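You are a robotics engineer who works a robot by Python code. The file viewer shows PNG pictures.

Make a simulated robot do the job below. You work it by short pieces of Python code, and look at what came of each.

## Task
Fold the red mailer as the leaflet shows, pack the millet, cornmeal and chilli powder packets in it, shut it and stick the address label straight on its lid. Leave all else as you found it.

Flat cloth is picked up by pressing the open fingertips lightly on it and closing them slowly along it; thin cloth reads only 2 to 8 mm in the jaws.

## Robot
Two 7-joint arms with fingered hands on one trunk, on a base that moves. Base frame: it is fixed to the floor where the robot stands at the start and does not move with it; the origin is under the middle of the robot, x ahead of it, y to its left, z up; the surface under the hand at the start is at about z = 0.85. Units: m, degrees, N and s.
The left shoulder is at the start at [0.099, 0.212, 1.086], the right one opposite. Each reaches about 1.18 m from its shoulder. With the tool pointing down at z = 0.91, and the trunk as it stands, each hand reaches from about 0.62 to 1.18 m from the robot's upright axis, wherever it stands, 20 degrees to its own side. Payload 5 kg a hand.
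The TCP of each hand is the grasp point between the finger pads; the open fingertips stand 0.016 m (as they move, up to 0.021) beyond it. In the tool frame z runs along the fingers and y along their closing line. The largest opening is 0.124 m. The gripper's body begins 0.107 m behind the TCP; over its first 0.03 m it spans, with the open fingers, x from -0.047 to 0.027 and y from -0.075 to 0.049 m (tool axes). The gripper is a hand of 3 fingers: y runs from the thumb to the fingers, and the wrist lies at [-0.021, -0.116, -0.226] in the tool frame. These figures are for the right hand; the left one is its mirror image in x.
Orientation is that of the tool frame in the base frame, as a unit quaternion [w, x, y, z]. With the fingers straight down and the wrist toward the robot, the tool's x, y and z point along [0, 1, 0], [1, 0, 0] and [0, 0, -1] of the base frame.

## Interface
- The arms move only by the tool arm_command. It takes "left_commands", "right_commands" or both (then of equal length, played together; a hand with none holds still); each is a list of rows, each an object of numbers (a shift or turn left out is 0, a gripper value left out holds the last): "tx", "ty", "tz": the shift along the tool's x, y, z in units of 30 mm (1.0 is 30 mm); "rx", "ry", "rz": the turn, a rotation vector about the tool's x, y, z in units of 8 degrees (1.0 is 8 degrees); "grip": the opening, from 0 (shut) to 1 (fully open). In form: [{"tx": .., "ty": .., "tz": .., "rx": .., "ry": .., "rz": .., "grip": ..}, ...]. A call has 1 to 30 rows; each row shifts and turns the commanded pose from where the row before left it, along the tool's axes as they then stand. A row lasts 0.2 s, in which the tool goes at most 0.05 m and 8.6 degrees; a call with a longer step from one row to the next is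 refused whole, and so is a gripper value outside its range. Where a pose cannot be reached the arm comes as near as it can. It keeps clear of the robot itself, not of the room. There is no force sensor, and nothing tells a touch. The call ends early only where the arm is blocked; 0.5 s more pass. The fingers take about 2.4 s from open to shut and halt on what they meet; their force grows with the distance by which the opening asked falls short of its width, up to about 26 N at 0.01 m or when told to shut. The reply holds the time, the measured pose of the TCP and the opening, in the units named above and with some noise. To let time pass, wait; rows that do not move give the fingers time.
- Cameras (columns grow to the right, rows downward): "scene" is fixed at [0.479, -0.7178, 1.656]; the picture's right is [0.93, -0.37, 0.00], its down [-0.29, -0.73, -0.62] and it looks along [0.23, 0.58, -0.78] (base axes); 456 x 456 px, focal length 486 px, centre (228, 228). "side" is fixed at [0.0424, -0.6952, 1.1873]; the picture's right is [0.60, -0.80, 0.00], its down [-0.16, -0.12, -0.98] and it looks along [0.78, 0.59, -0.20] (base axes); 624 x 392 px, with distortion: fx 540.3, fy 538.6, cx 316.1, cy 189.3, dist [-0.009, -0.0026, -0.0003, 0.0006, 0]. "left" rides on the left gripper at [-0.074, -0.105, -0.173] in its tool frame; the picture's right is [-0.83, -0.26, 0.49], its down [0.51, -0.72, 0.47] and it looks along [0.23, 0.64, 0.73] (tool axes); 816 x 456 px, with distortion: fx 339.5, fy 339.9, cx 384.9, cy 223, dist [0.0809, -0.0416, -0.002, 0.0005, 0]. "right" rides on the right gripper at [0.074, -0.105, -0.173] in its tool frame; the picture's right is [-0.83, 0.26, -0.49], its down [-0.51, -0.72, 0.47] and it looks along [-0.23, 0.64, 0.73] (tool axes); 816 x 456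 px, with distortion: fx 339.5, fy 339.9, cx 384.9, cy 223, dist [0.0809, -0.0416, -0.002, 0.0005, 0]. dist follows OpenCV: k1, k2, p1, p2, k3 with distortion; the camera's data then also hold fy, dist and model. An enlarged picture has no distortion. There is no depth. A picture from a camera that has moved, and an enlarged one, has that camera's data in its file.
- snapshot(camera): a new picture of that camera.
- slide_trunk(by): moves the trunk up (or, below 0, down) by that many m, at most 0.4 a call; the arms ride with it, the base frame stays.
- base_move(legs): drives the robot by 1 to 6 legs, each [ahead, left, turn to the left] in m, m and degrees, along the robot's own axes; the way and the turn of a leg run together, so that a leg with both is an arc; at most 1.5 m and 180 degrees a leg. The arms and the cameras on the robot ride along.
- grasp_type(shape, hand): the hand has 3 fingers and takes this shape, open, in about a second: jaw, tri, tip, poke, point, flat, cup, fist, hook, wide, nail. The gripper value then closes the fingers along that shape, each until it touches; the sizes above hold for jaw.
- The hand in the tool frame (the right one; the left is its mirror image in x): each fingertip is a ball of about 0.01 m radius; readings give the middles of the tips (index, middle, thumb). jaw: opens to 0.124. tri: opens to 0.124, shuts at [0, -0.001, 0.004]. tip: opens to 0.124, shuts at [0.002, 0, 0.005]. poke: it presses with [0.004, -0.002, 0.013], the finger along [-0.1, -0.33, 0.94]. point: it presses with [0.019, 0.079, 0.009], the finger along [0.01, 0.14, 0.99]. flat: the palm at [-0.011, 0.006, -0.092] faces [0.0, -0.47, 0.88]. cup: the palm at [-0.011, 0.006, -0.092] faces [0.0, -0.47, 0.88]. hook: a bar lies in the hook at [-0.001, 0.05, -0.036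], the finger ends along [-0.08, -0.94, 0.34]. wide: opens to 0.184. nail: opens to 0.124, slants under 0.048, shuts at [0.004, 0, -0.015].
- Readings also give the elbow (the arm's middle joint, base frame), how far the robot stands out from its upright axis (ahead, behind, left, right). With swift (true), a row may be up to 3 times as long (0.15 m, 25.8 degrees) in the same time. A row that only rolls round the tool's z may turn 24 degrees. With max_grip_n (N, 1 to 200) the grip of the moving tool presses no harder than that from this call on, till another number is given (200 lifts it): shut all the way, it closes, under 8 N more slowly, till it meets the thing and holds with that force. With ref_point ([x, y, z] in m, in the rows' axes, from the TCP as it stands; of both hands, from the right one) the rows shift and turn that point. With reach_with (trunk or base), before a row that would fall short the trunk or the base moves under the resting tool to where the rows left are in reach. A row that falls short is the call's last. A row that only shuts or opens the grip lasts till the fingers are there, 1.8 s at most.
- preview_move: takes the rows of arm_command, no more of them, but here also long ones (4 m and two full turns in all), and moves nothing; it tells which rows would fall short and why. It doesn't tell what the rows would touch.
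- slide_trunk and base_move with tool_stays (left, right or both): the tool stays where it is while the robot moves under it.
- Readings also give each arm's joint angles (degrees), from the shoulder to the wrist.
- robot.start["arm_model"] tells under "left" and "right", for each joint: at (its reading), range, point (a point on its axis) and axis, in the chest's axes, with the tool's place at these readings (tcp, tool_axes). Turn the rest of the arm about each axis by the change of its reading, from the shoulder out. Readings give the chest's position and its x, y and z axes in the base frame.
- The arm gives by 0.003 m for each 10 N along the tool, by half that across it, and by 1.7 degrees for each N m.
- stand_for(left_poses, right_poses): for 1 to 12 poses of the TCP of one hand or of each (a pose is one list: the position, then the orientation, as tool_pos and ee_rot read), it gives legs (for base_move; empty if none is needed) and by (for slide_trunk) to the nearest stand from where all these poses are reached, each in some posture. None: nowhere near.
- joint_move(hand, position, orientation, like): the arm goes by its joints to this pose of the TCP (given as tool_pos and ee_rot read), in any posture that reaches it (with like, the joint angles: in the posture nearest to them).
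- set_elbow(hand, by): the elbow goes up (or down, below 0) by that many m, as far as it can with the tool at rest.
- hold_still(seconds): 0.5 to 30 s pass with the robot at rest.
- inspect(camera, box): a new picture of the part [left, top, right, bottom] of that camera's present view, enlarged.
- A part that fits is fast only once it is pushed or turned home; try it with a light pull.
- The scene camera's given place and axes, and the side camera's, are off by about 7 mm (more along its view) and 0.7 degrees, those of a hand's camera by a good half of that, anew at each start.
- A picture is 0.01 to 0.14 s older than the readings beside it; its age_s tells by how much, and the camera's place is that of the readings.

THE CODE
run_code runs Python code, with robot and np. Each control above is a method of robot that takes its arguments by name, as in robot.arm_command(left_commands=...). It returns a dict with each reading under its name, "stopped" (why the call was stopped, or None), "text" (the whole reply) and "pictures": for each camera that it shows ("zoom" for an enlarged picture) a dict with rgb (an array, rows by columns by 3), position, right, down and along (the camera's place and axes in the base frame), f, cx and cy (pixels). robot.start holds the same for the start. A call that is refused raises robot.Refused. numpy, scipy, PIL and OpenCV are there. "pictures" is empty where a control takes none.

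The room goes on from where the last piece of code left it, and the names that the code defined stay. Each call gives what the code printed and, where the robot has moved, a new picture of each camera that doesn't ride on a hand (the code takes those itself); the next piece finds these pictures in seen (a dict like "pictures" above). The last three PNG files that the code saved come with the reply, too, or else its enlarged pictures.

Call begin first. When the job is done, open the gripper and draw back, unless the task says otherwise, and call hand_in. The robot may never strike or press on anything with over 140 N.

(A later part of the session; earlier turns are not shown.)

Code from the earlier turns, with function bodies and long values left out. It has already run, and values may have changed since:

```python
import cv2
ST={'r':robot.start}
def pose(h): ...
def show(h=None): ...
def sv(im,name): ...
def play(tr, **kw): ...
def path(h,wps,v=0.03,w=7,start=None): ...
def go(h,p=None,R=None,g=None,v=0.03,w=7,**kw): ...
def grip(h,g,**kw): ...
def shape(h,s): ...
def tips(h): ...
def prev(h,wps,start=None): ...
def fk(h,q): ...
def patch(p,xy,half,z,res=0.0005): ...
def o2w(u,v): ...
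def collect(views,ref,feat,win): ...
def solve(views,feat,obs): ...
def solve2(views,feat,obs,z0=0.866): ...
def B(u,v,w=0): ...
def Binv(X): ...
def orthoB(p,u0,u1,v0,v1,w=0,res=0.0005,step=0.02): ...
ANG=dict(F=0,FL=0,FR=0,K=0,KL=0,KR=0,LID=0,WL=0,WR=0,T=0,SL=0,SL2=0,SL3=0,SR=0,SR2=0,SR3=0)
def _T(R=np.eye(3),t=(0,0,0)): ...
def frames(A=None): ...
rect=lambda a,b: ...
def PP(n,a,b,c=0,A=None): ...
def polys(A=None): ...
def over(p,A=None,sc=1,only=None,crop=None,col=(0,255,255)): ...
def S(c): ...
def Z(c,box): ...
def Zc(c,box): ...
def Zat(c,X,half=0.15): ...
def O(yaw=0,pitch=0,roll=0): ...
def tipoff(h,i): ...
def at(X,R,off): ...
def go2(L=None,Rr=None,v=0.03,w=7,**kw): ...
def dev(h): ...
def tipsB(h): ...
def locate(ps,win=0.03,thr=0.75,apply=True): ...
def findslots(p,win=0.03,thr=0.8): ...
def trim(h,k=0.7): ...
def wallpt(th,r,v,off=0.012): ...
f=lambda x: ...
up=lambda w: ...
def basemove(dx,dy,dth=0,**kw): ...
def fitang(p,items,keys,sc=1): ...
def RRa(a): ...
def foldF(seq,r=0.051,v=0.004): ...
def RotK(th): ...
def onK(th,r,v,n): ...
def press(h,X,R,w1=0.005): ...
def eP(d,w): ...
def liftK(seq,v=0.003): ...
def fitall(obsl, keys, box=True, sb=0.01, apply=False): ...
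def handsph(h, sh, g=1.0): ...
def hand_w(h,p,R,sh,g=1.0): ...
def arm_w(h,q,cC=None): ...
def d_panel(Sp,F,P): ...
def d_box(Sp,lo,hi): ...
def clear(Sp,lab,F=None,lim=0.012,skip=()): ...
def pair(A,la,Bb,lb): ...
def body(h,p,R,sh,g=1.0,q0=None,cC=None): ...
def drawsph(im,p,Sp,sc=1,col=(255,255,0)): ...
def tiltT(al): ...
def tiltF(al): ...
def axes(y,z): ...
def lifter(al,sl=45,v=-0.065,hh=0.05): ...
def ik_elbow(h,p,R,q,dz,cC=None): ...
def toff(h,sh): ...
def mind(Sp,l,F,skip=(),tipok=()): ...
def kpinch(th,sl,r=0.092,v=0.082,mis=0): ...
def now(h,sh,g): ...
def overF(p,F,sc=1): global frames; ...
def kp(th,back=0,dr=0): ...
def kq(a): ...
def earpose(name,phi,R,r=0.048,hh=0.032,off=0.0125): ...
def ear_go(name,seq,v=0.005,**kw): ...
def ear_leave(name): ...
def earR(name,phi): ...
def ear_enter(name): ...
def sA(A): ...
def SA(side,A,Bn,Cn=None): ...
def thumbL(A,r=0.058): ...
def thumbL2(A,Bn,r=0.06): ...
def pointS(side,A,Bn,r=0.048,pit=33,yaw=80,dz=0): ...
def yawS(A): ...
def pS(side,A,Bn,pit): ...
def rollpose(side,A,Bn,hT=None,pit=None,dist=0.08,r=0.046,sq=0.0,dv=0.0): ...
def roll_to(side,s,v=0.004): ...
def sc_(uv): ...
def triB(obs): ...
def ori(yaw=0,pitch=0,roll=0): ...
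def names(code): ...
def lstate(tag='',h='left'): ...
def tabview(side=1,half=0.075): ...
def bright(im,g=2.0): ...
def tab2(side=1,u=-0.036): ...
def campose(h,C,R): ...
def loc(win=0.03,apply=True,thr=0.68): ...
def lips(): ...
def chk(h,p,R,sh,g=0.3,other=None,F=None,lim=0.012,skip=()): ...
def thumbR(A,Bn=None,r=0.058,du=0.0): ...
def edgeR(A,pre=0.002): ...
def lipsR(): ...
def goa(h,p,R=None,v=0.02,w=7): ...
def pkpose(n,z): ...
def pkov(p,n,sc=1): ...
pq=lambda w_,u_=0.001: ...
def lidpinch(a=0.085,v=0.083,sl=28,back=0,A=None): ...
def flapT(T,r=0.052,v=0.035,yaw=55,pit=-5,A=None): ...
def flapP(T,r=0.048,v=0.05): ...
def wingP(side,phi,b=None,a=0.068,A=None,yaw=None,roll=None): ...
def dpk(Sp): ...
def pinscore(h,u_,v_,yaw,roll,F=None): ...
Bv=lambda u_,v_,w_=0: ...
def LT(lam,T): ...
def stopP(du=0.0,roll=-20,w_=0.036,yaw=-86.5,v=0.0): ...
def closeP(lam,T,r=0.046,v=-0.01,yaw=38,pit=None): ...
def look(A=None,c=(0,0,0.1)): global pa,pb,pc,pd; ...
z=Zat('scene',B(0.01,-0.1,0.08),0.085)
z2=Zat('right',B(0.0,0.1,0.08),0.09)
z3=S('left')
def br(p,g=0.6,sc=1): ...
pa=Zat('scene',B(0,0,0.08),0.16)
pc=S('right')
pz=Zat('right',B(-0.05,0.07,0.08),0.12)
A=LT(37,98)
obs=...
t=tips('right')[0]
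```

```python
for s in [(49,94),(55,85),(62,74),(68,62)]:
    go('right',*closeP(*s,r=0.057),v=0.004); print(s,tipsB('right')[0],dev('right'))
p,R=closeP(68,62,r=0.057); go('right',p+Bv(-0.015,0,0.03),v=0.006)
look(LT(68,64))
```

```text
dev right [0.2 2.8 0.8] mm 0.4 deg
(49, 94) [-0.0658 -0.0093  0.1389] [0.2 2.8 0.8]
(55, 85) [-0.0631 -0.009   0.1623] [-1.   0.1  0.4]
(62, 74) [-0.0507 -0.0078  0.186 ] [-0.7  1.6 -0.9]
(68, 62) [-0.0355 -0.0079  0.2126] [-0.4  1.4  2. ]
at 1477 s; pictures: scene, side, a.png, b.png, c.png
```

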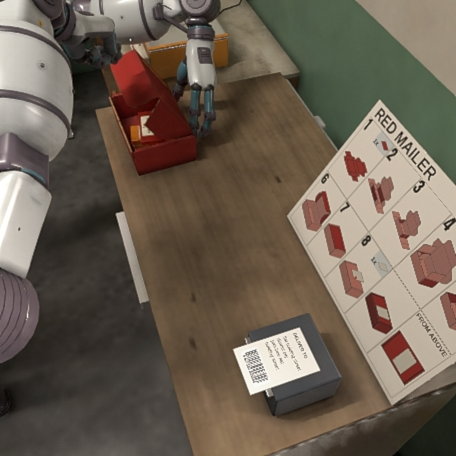

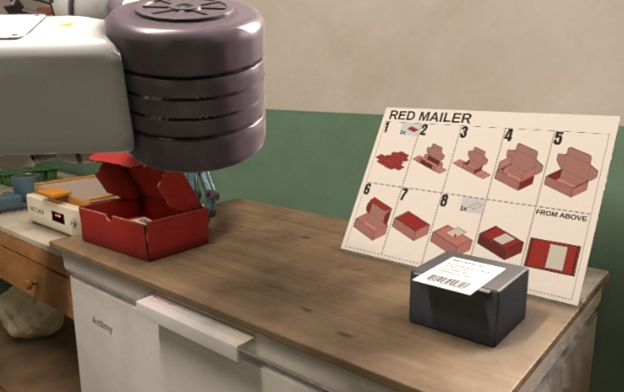

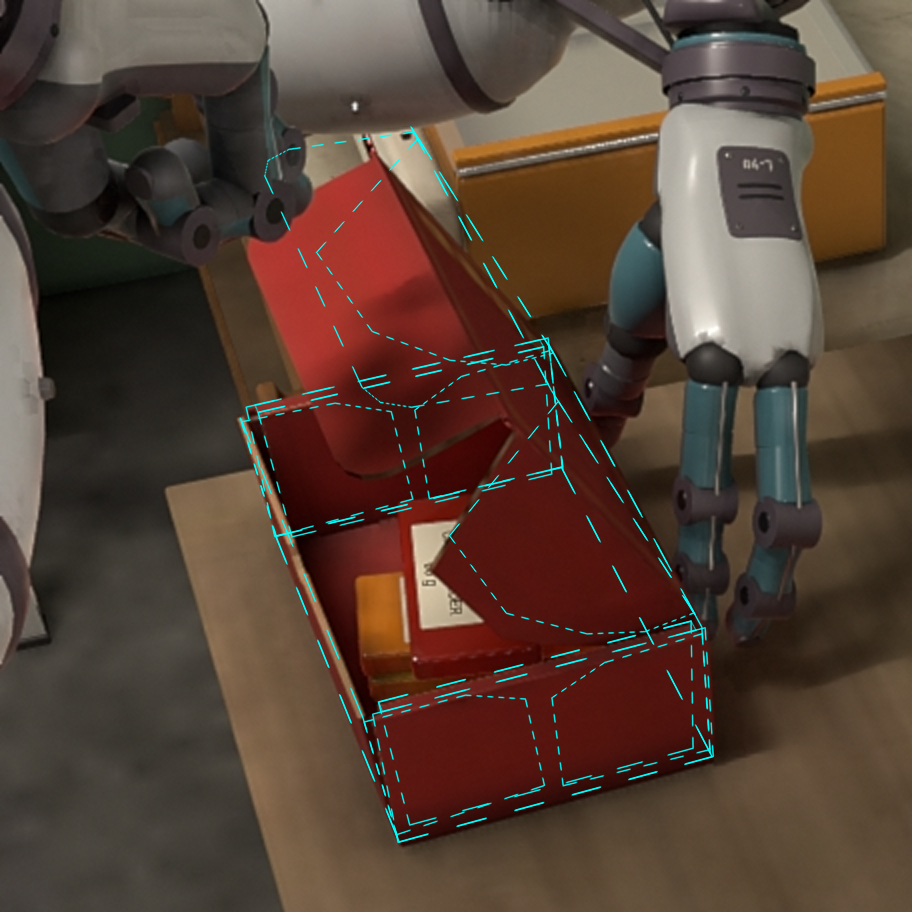

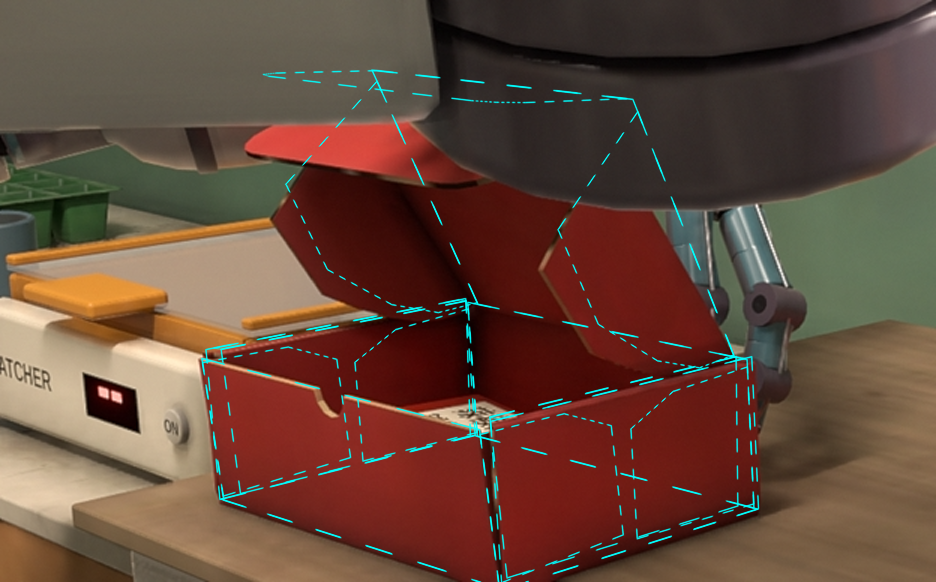

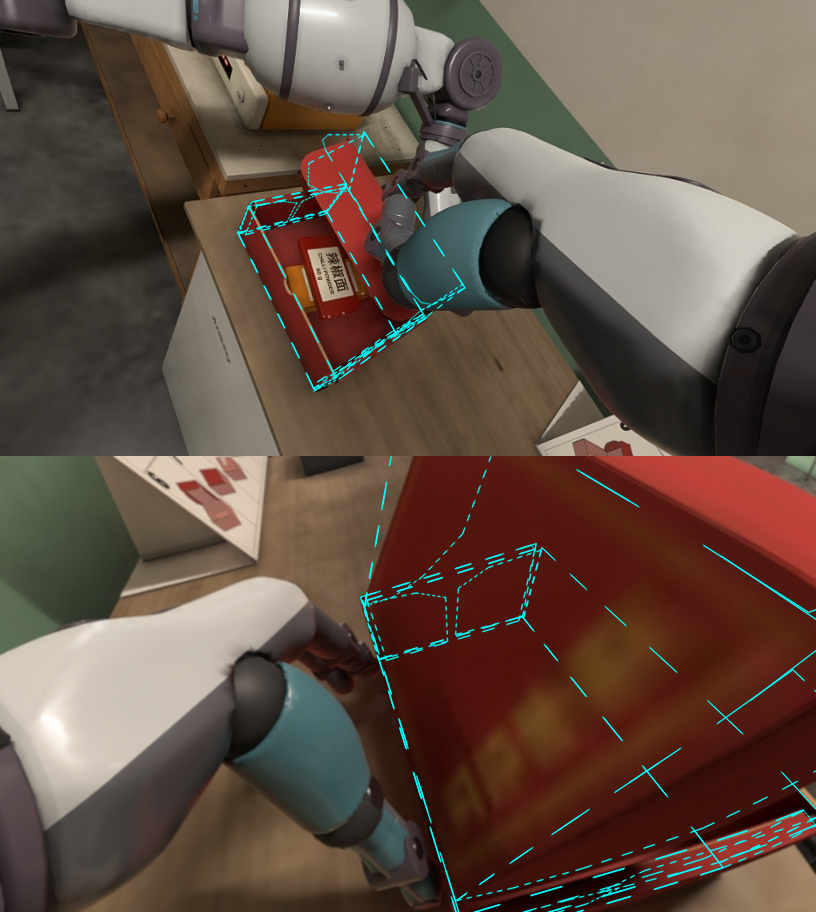

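```python
ANG.update(LT(57,68))
obs=[(pa,2,[('LID',0.133,0.096,(374,155)),('LID',0.133,-0.096,(510,421)),('floor',-0.0695,-0.107,(399,843)),('floor',0.0695,-0.107,(713,757)),('T',0.052,-0.092,(380,475)),('T',0.066,-0.075,(343,467)),('WR',0.0625,0.105,(433,570))]),
     (pb,1.5,[('T',0.066,0.075,(246,151)),('T',0.066,-0.075,(430,187)),('floor',-0.0695,0.107,(221,499)),('floor',0.0695,-0.107,(758,509)),('WR',0.0625,0.105,(541,269)),('WL',0.0625,-0.105,(272,218))])]
fitall(obs,['K','LID','T','WR','WL'],apply=True,sb=0.002)
print('lam',180-ANG['K']-ANG['LID'])
def forkP(lam,T,r=0.044,d=0.046,v=0.0,yaw=0,sq=0.0,cl=0.0):
    A=LT(lam,T); th=PP('T',r,v,-0.0103-cl,A); fi=PP('LID',0.133-d,v,-0.0103-cl,A)
    y=fi-th; L=np.linalg.norm(y); yb=Binv(fi)-Binv(th); pit=np.degrees(np.arctan2(yb[2],yb[0]))
    R=O(yaw,pit); return at((th+fi)/2,R,(0,0,0.004)),R,float(np.clip((L-0.02-sq)/0.124,0,1)),pit
for s in [(57,68),(50,78),(43,88),(37,95),(31,99),(26,99),(22,99)]:
    p,R,g,pit=forkP(*s); print(s,Binv(p).round(3),round(g,3),round(pit,1),R[:,1].round(2),'tip',Binv(PP('T',0.066,0,0,LT(*s))).round(4)[[0,2]],chk('right',p,R,'jaw',g,F=frames(LT(*s)),lim=0.008,other=(*pose('left'),'jaw',1.0)))
```

```text
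{'K': 89.4, 'LID': 31.6, 'T': 75.9, 'WR': 84.2, 'WL': 87.3} box [ 0.0008  0.0009 -0.3589] res mm [ 0.5 -0.5 -1.  -0.6 -0.4 -1.6 -0.6 -0.7  0.2  0.7 -2.8  0.1 -1.1  1.1 -0.7  0.4  6.1 -1.5  0.4 -0.8 -0.6 -0.3 -0.4  0.5 -0.2  0.9]
lam 59.06015634908472
(57, 68) [-0.006  0.     0.17 ] 0.533 -23.7 [ 0.92 -0.01 -0.4 ] tip [-0.067   0.1694] [True, [122.0, 27.0, -78.0, 92.0, 79.0, -97.0, 64.0], {'LID': ('mdT', -3), 'T': ('thT', -1)}, ('md0', 'palm', 29)]
(50, 78) [-0.018 -0.     0.156] 0.507 -11.9 [ 0.98 -0.01 -0.21] tip [-0.0735  0.1414] [True, [120.0, 30.0, -78.0, 103.0, 68.0, -93.0, 71.0], {'LID': ('mdT', -2), 'T': ('thT', -1)}, ('md1', 'palm', 43)]
(43, 88) [-0.026 -0.     0.141] 0.476 -0.0 [ 1.   -0.01 -0.  ] tip [-0.0737  0.1145] [True, [118.0, 33.0, -79.0, 113.0, 54.0, -92.0, 77.0], {'LID': ('mdT', -2), 'T': ('thT', -1)}, ('md1', 'ix0', 55)]
(37, 95) [-0.031 -0.     0.129] 0.452 9.4 [ 0.99 -0.01  0.16] tip [-0.0709  0.0946] [True, [115.0, 34.0, -81.0, 119.0, 42.0, -92.0, 81.0], {'LID': ('mdT', -2), 'T': ('thT', -1)}, ('md1', 'ix0', 64)]
(31, 99) [-0.036 -0.     0.117] 0.437 17.3 [ 0.95 -0.01  0.3 ] tip [-0.0685  0.0778] [True, [112.0, 35.0, -82.0, 123.0, 30.0, -92.0, 84.0], {'LID': ('mdT', -2), 'T': ('thT', -1)}, ('md1', 'ix0', 70)]
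(26, 99) [-0.039 -0.     0.108] 0.437 22.3 [ 0.93 -0.01  0.38] tip [-0.0686  0.0657] [True, [109.0, 35.0, -83.0, 126.0, 22.0, -93.0, 85.0], {'LID': ('mdT', -2), 'T': ('thT', -1)}, ('md1', 'ix0', 75)]
(22, 99) [-0.042  0.     0.1  ] 0.437 26.3 [ 0.9  -0.01  0.44] tip [-0.0679  0.056 ] [True, [106.0, 35.0, -83.0, 127.0, 16.0, -94.0, 85.0], {'F': ('thT', 1), 'LID': ('mdT', -2), 'T': ('thT', -1)}, ('md1', 'ix0', 78)]
at 1477 s; pictures: none, as the robot has not moved
```

```python
print([j['range'] for j in robot.start['arm_model']['right']['joints']] if 'joints' in robot.start['arm_model']['right'] else robot.start['arm_model']['right'])
FS=[(59,76),(52,82),(45,89),(38,95),(32,98),(27,99),(23,99)]
kw=dict(v=-0.003,yaw=8,d=0.05)
for s in FS:
    p,R,g,pit=forkP(*s,**kw); print(s,round(g,3),round(pit,1),chk('right',p,R,'jaw',g,F=frames(LT(*s)),lim=0.008,other=(*pose('left'),'jaw',1.0)))
p,R,g,pit=forkP(59,76,cl=0.004,**kw)
W=[(B(-0.05,-0.03,0.27),O(20,-5)),(p-R[:,2]*0.06,R),(p,R)]+[forkP(*s,**kw)[:2] for s in FS]
print(prev('right',W))
for q in W[:3]: print(chk('right',*q,'jaw',0.7,lim=0.015,other=(*pose('left'),'jaw',1.0)))
sv(over(pa,sc=2),'a.png'); sv(over(pb,sc=1.5),'b.png')
```

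```text
{'at': [33.86, 111.47, 19.61, 112.8, -82.11, 64.06, -148.21], 'range': [[-66.0, 170.0], [-23.0, 147.0], [-147.0, 147.0], [2.0, 144.0], [-164.0, 164.0], [-115.0, 115.0], [-172.0, 172.0]], 'point': [[0.02, -0.128, 0.0], [0.02, -0.2117, 0.0], [-0.0093, -0.3453, 0.0436], [-0.0557, -0.6525, 0.1735], [0.0364, -0.6147, 0.28], [0.2285, -0.4724, 0.4618], [0.2812, -0.4724, 0.4458]], 'axis': [[0.0, -1.0, 0.0], [-0.8304, 0.0, -0.5572], [-0.2039, -0.9306, 0.3039], [-0.7671, 0.3447, 0.541], [0.6397, 0.4738, 0.6052], [-0.1526, 0.85, -0.5042], [0.9572, 0.0002, -0.2893]], 'slides': [False, False, False, False, False, False, False], 'tcp': [0.4551, -0.451, 0.3481], 'tool_axes': [[-0.0002, 1.0, 0.0001], [0.8071, 0.0001, 0.5904], [0.5904, 0.0002, -0.8071]]}
(59, 76) 0.539 -23.4 [True, [122.0, 27.0, -78.0, 91.0, 79.0, -95.0, 55.0], {'LID': ('ixT', -4), 'T': ('thT', -1)}, ('md0', 'palm', 22)]
(52, 82) 0.521 -13.7 [True, [120.0, 31.0, -78.0, 101.0, 71.0, -90.0, 61.0], {'LID': ('ixT', -4), 'T': ('thT', -1)}, ('md1', 'palm', 35)]
(45, 89) 0.497 -3.5 [True, [118.0, 34.0, -78.0, 110.0, 60.0, -87.0, 67.0], {'LID': ('ixT', -3), 'T': ('thT', -2)}, ('md1', 'palm', 47)]
(38, 95) 0.474 6.3 [True, [115.0, 36.0, -79.0, 117.0, 47.0, -85.0, 72.0], {'LID': ('ixT', -3), 'T': ('thT', -2)}, ('md1', 'ix0', 58)]
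(32, 98) 0.462 13.6 [True, [112.0, 38.0, -80.0, 122.0, 37.0, -84.0, 75.0], {'LID': ('ixT', -3), 'T': ('thT', -2)}, ('md1', 'ix0', 64)]
(27, 99) 0.458 19.1 [True, [109.0, 38.0, -81.0, 125.0, 28.0, -84.0, 77.0], {'LID': ('ixT', -3), 'T': ('thT', -2)}, ('md1', 'ix0', 69)]
(23, 99) 0.458 23.1 [True, [106.0, 39.0, -81.0, 127.0, 22.0, -84.0, 79.0], {'F': ('thT', 3), 'LID': ('ixT', -3), 'T': ('thT', -2)}, ('md1', 'ix0', 72)]
every row is in reach
right fingertips at the last pose, as now bent (base frame): [[0.688, 0.218, 0.997], [0.587, 0.171, 1.027], [0.638, 0.215, 1.011]]
[True, [126.0, 37.0, -72.0, 110.0, 75.0, -89.0, 51.0], {}, ('ixT', 'cam', 112)]
[True, [126.0, 24.0, -77.0, 85.0, 82.0, -97.0, 52.0], {}, ('ixT', 'th0', 37)]
[True, [122.0, 27.0, -78.0, 91.0, 79.0, -95.0, 55.0], {'LID': ('ixT', 5), 'T': ('thT', 8)}, ('md1', 'palm', 19)]
at 1477 s; pictures: scene, side, a.png, b.png
```

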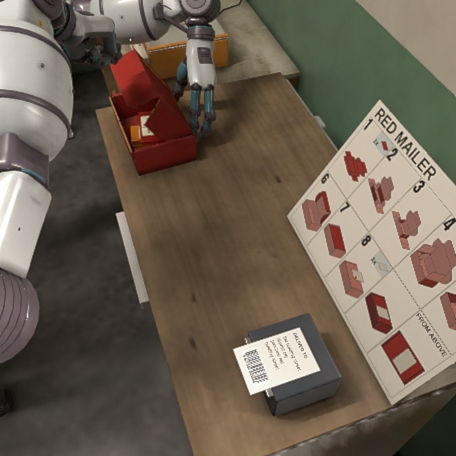

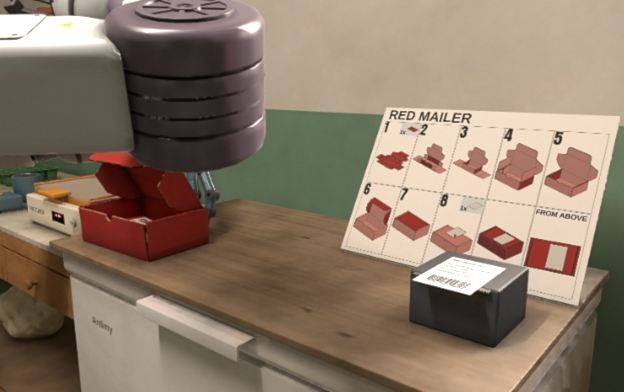

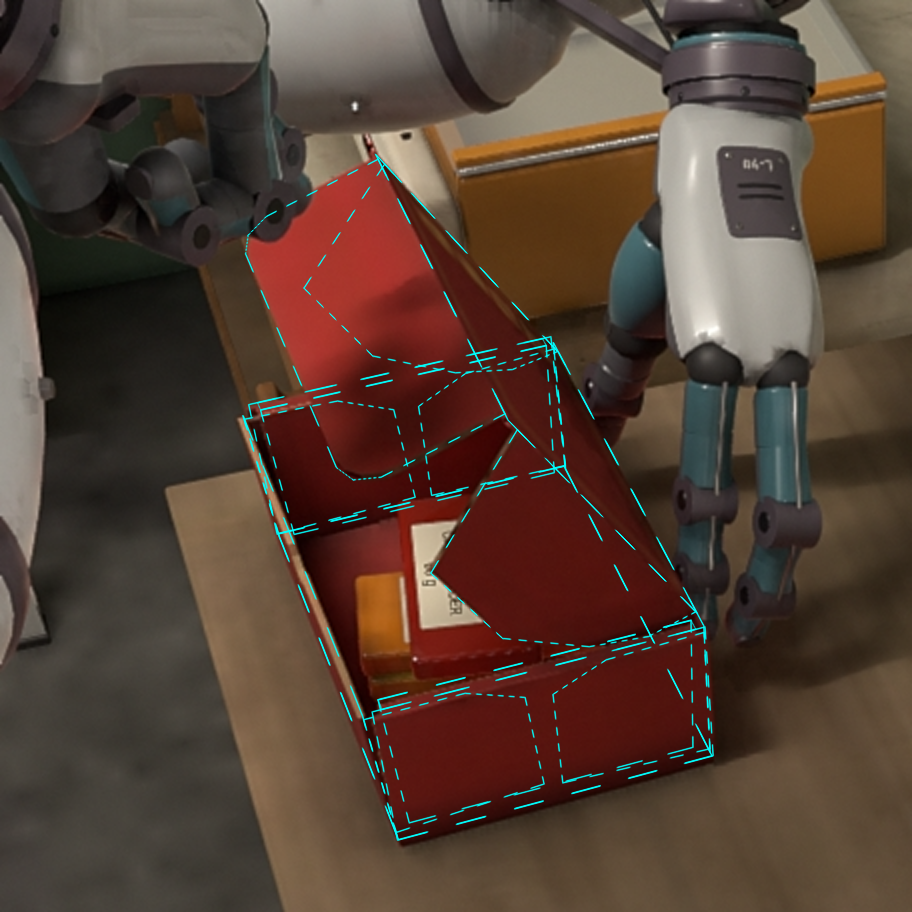

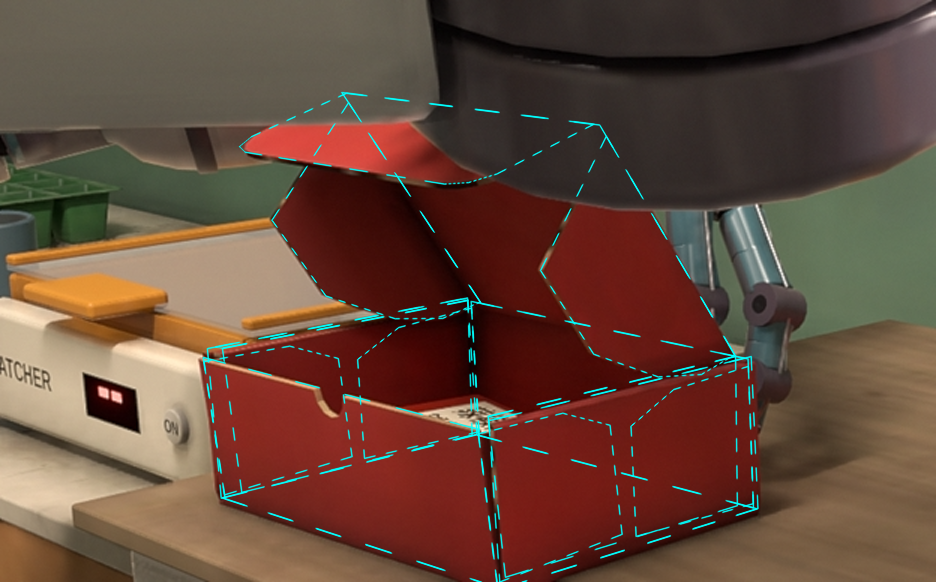

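```python
kw=dict(v=-0.003,yaw=5,d=0.04)
p,R,g,pit=forkP(59,76,cl=0.005,**kw); print(g,pit,chk('right',p,R,'jaw',g,lim=0.015,other=(*pose('left'),'jaw',1.0)))
go('right',B(-0.05,-0.03,0.27),O(20,-5),v=0.015)
shape('right','jaw'); grip('right',g,max_grip_n=200)
go('right',p-R[:,2]*0.06,R,v=0.015,w=5); goa('right',p-R[:,2]*0.012,R,v=0.008); go('right',p,R,v=0.004)
def inF(n,X,A=None): return ((np.linalg.inv(frames(A)[n])@np.c_[np.atleast_2d(X),np.ones(len(np.atleast_2d(X)))].T).T[:,:3]*1000).round(1)
t=tips('right'); print(inF('LID',t[:2]),inF('T',t[2]),ST['r']['right_opening'])
def fstep(s,v=0.003,**k2):
    p,R,g,pit=forkP(*s,**{**kw,**k2}); g0=ST['r']['right_opening']/0.124 if not hasattr(fstep,'g') else fstep.g
    wp=path('right',[(p,R)],v,3); gs=np.linspace(g0,g,len(wp)+1)[1:]
    play({'right':[q[:2]+(float(x),) for q,x in zip(wp,gs)]}); fstep.g=g
    t=tips('right'); A=LT(*s); print(s,'fingers',inF('LID',t[:2],A).tolist(),'thumb',inF('T',t[2],A).tolist(),'open',ST['r']['right_opening'],round(g*0.124,4),dev('right'))
fstep((59,76)); fstep((52,82),sq=0.001); fstep((45,88),sq=0.002)
look(LT(45,88))
```

```text
0.524740304445622 -19.341100440539794 [True, [122.0, 28.0, -78.0, 95.0, 76.0, -94.0, 60.0], {'LID': ('ixT', 2), 'T': ('thT', 4)}, ('md1', 'palm', 33)]
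  dev right [-1.9  3.   0.9] mm 0.4 deg
  dev right [-0.4  4.5 -0.6] mm 0.6 deg
  dev right [-1.2  2.8 -0.3] mm 0.6 deg
[[ 92.6   8.2 -12.3]
 [ 91.  -14.5 -14.9]] [[ 44.6  -7.5 -14.7]] 0.064
(59, 76) fingers [[96.7, 6.2, -7.0], [95.5, -15.6, -10.0]] thumb [[41.9, -7.3, -11.0]] open 0.0571 0.0589 [-1.2 -1.3  0.7]
(52, 82) fingers [[94.4, 6.1, -7.4], [92.9, -15.7, -9.2]] thumb [[42.6, -7.7, -9.9]] open 0.055 0.056 [-0.5 -1.5 -0.8]
(45, 88) fingers [[95.6, 8.7, -7.4], [93.0, -13.8, -9.4]] thumb [[40.9, -5.4, -8.7]] open 0.0521 0.0528 [-0.3  0.8 -0.3]
at 1491 s; pictures: scene, side, a.png, b.png, c.png
```

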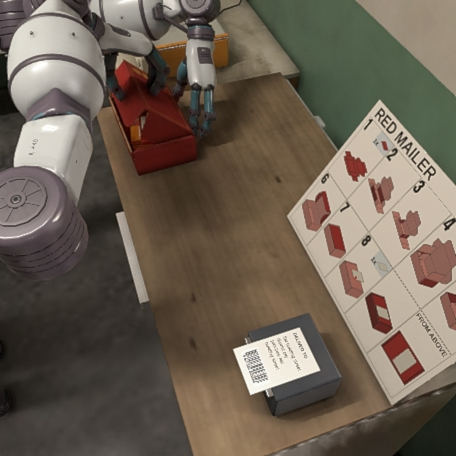

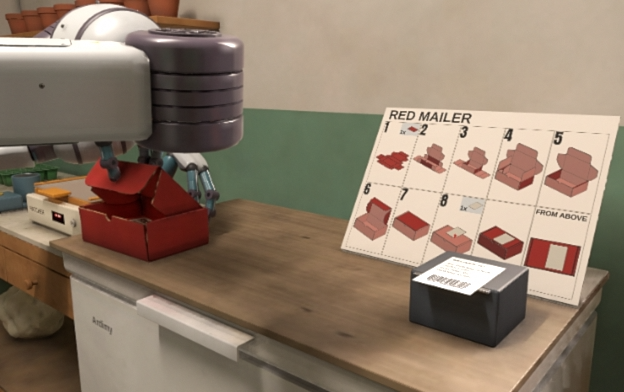

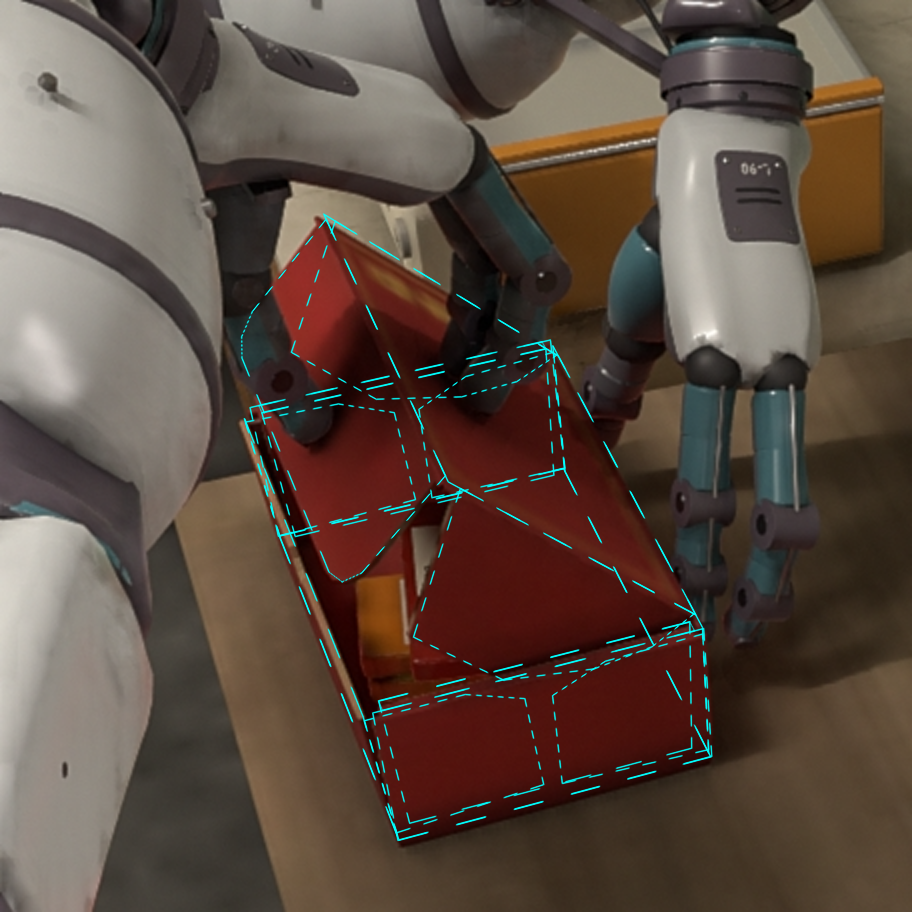

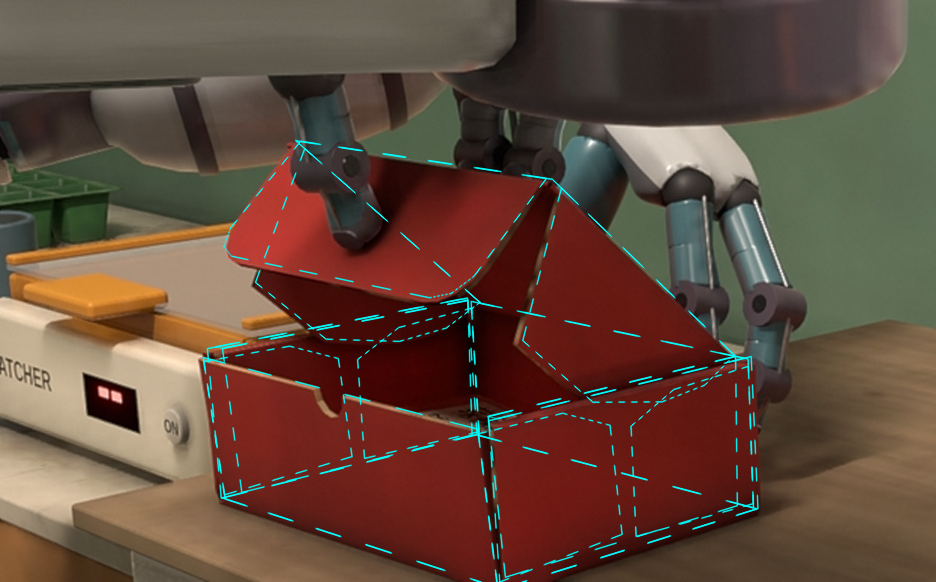

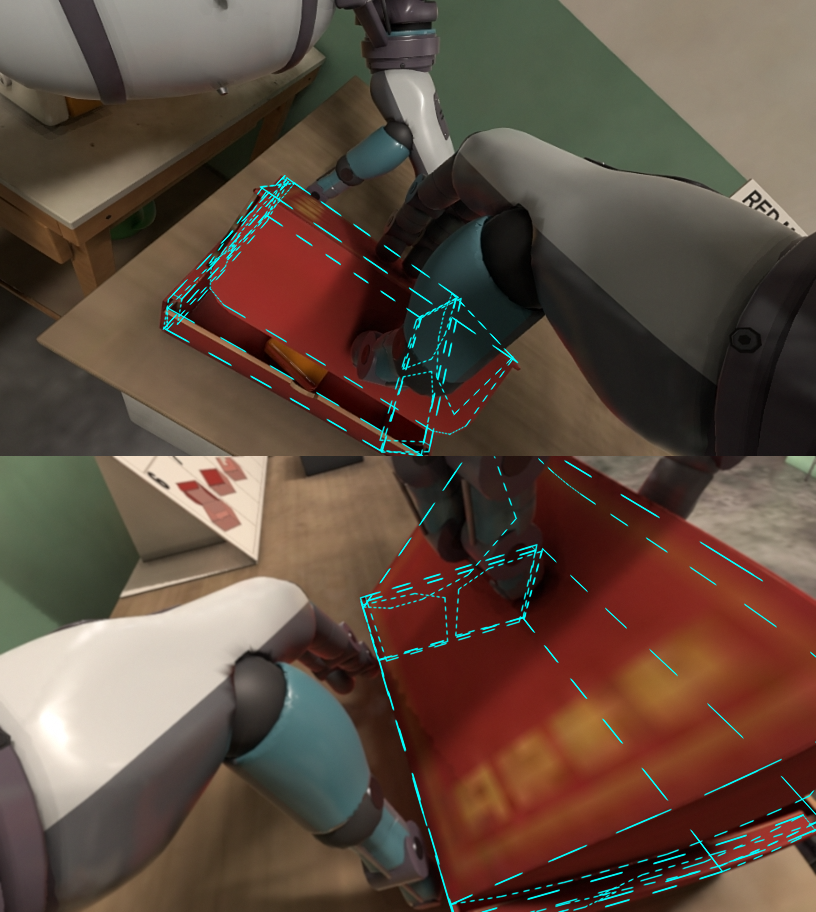

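```python
fstep((38,94),sq=0.002); fstep((32,97),sq=0.002)
look(LT(32,97),c=(-0.02,0,0.07))
pz=Zat('right',B(-0.07,0.03,0.07),0.12); sv(over({**pz,'rgb':br(pz,0.7)},LT(32,97),only=['T','F']),'c.png')
```

```text
(38, 94) fingers [[97.3, 7.9, -8.8], [95.7, -14.7, -10.3]] thumb [[41.3, -6.4, -11.7]] open 0.0502 0.0504 [-1.9 -0.1  1.5]
(32, 97) fingers [[95.2, 8.0, -7.7], [93.3, -14.4, -9.3]] thumb [[42.1, -4.5, -10.4]] open 0.0492 0.0492 [-0.8  0.3 -0.5]
at 1494 s; pictures: scene, side, a.png, b.png, c.png
```

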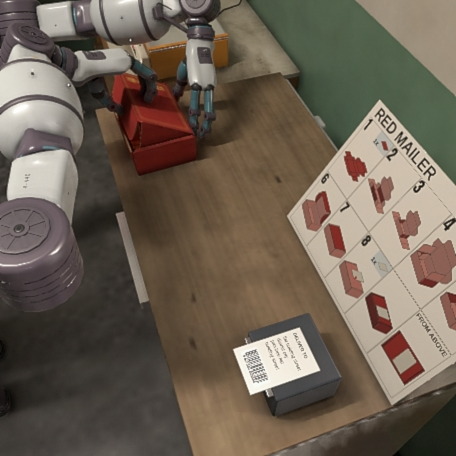

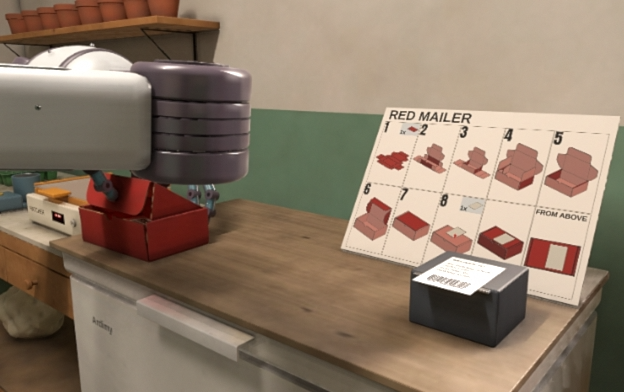

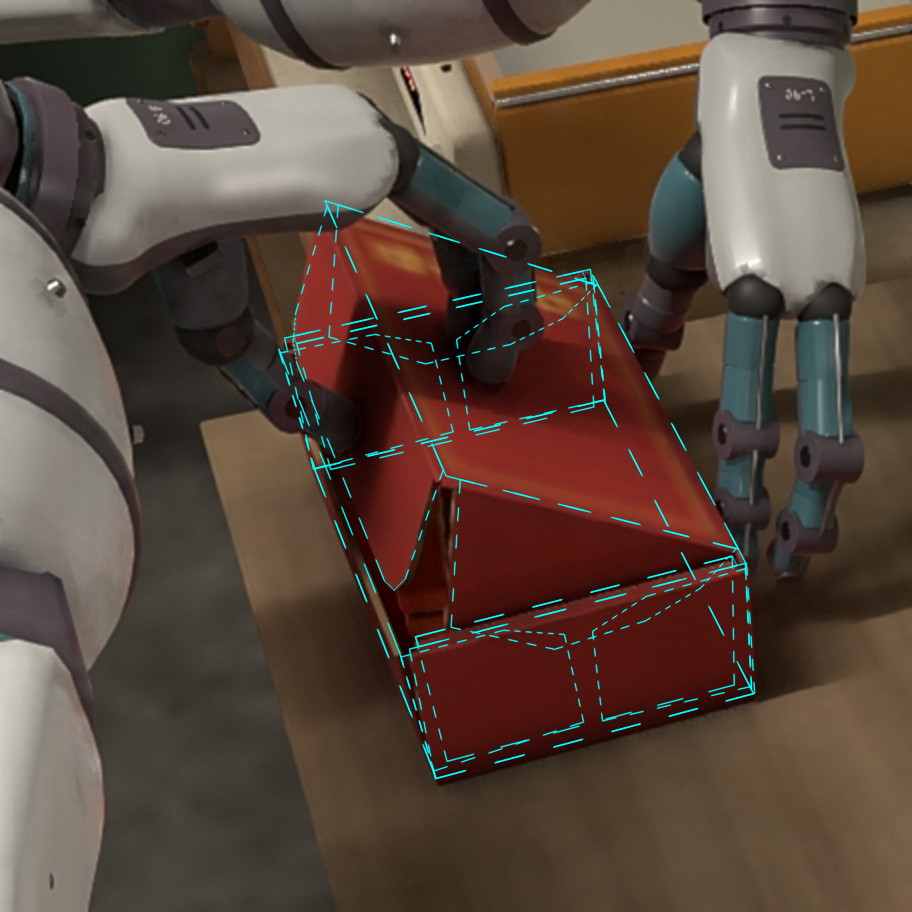

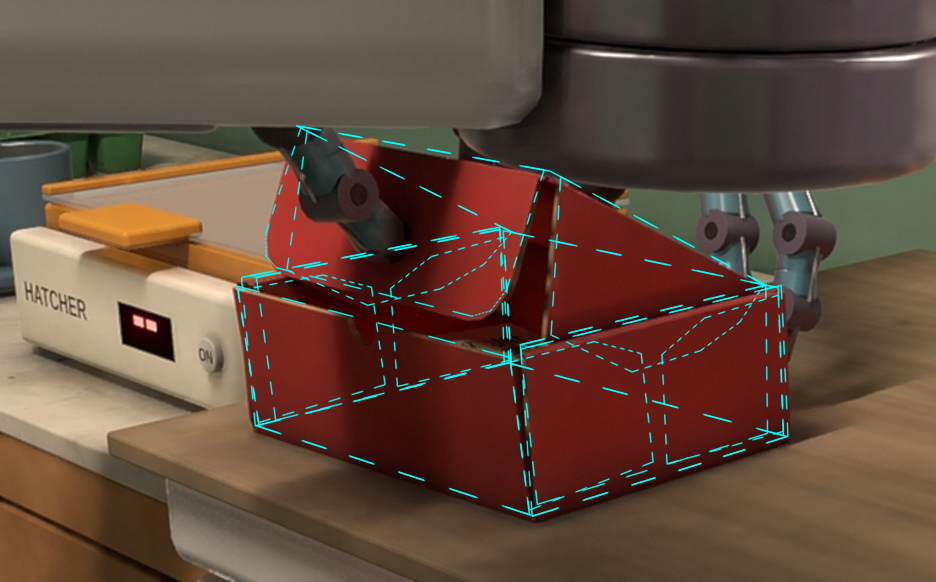

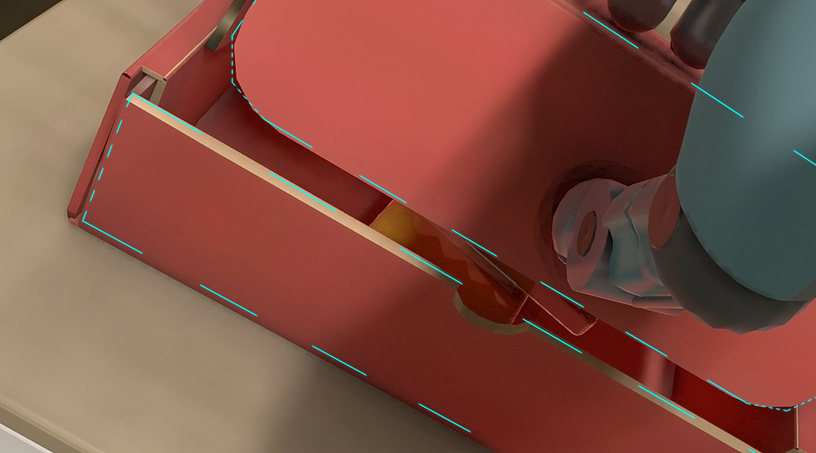

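```python
for s in [(32,97),(28,98.5),(26,98.5),(23,98.5)]: print(s,Binv(PP('T',0.066,0,0,LT(*s))).round(4),Binv(PP('F',0.0675,0)).round(4))
fstep((27.5,98.5),sq=0.003)
A=LT(27.5,98.5)
pz=Zat('right',B(-0.07,0.03,0.07),0.12); sv(over({**pz,'rgb':br(pz,0.7)},A,only=['T','F']),'c.png')
pa=Zat('scene',B(-0.06,-0.06,0.07),0.09); sv(over({**pa,'rgb':br(pa,0.7)},A,sc=2,only=['T','F']),'a.png')
pb=Zat('side',B(-0.06,0,0.07),0.13); sv(over({**pb,'rgb':br(pb,0.7)},A,sc=1.5,only=['T','F']),'b.png')
```

```text
(32, 97) [-0.0704 -0.      0.0812] [-0.0736 -0.      0.0674]
(28, 98.5) [-0.0692 -0.      0.0707] [-0.0736 -0.      0.0674]
(26, 98.5) [-0.0691  0.      0.0659] [-0.0736 -0.      0.0674]
(23, 98.5) [-0.0687  0.      0.0586] [-0.0736 -0.      0.0674]
(27.5, 98.5) fingers [[95.7, 6.4, -9.3], [93.4, -15.5, -9.7]] thumb [[44.4, -7.3, -11.9]] open 0.0492 0.0475 [-0.8 -1.2  0.7]
at 1496 s; pictures: scene, side, c.png, a.png, b.png
```

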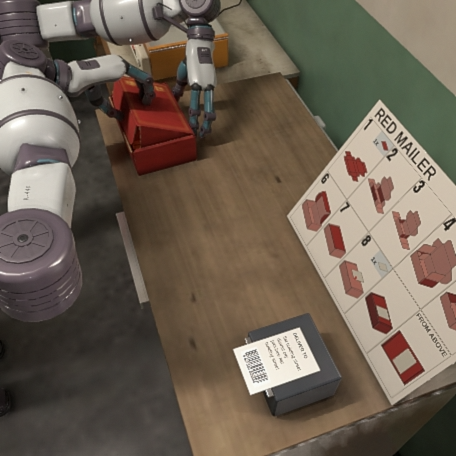

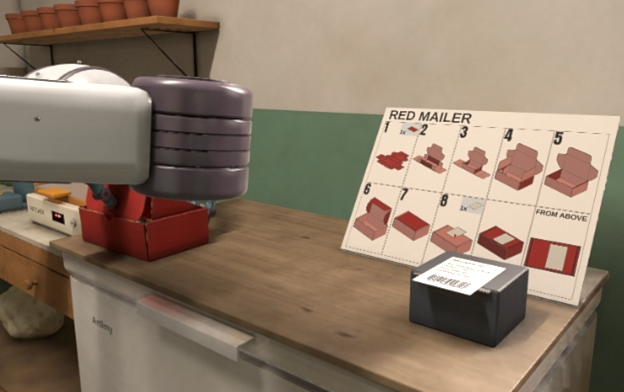

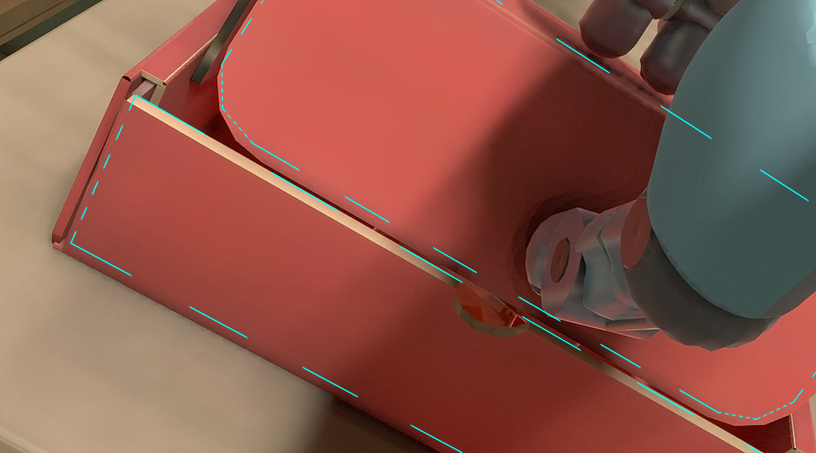

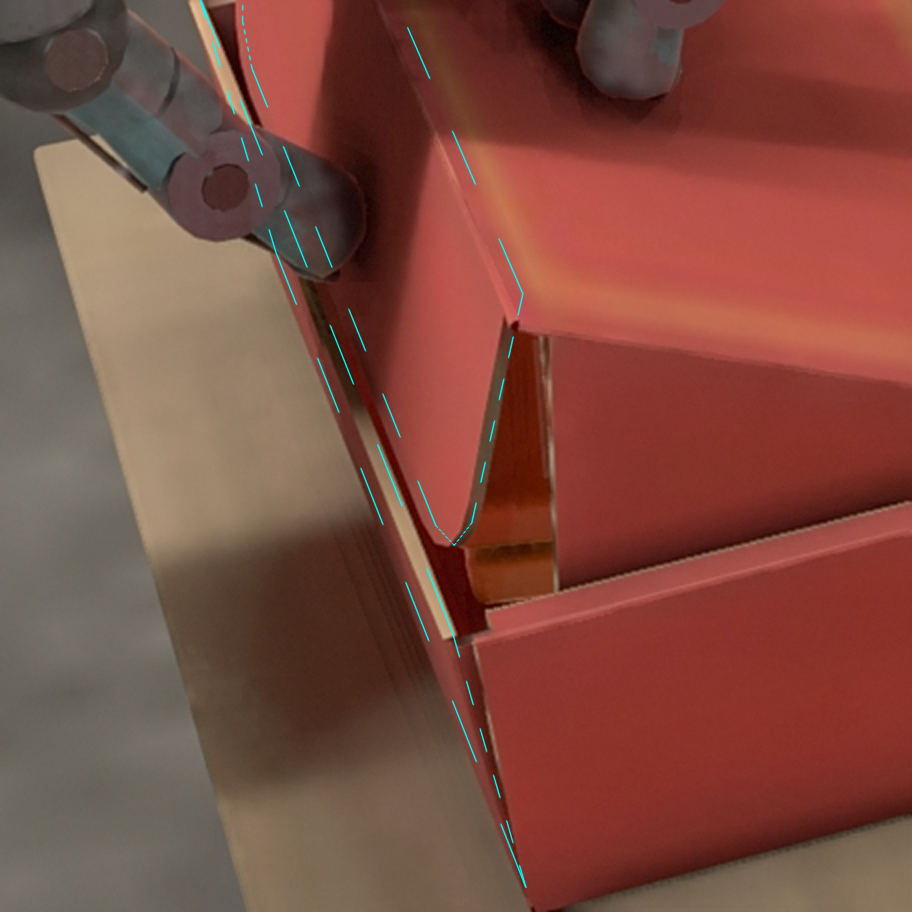

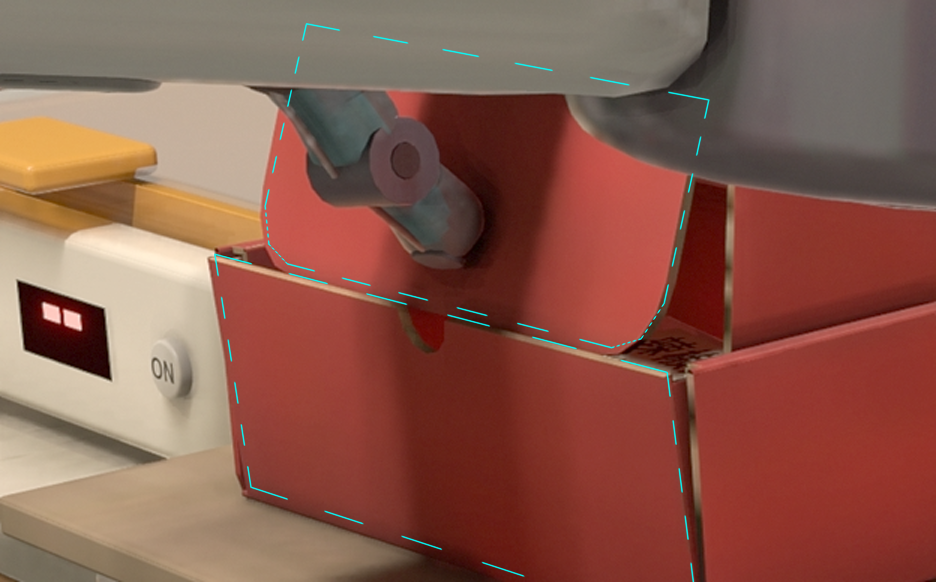

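```python
fstep((22.5,98.5),sq=0.003,r=0.043)
A=LT(22.5,98.5)
pz=Zat('right',B(-0.07,0.03,0.07),0.12); sv(over({**pz,'rgb':br(pz,0.7)},A,only=['T','F']),'c.png')
pa=Zat('scene',B(-0.06,-0.06,0.07),0.09); sv(over({**pa,'rgb':br(pa,0.7)},A,sc=2,only=['T','F']),'a.png')
pb=Zat('side',B(-0.06,0,0.07),0.13); sv(over({**pb,'rgb':br(pb,0.7)},A,sc=1.5,only=['T','F']),'b.png')
show('right')
```

```text
(22.5, 98.5) fingers [[93.3, 7.8, -7.8], [92.1, -14.8, -9.6]] thumb [[42.9, -7.1, -9.8]] open 0.0467 0.0468 [-0.  -0.5  0.2]
right p [0.6154 0.1871 0.9685] y [0.88 0.08 0.47] z [ 0.47  0.04 -0.88] open 0.0467 jaw J [112.8, 38.7, -90.1, 129.2, 16.0, -86.2, 88.0] elb [0.3773, -0.2946, 1.1171]
t 1496.9 base [-0.1008, 0.1885, 0.5] trunk [-0.37, 0.193]
at 1497 s; pictures: scene, side, c.png, a.png, b.png
```

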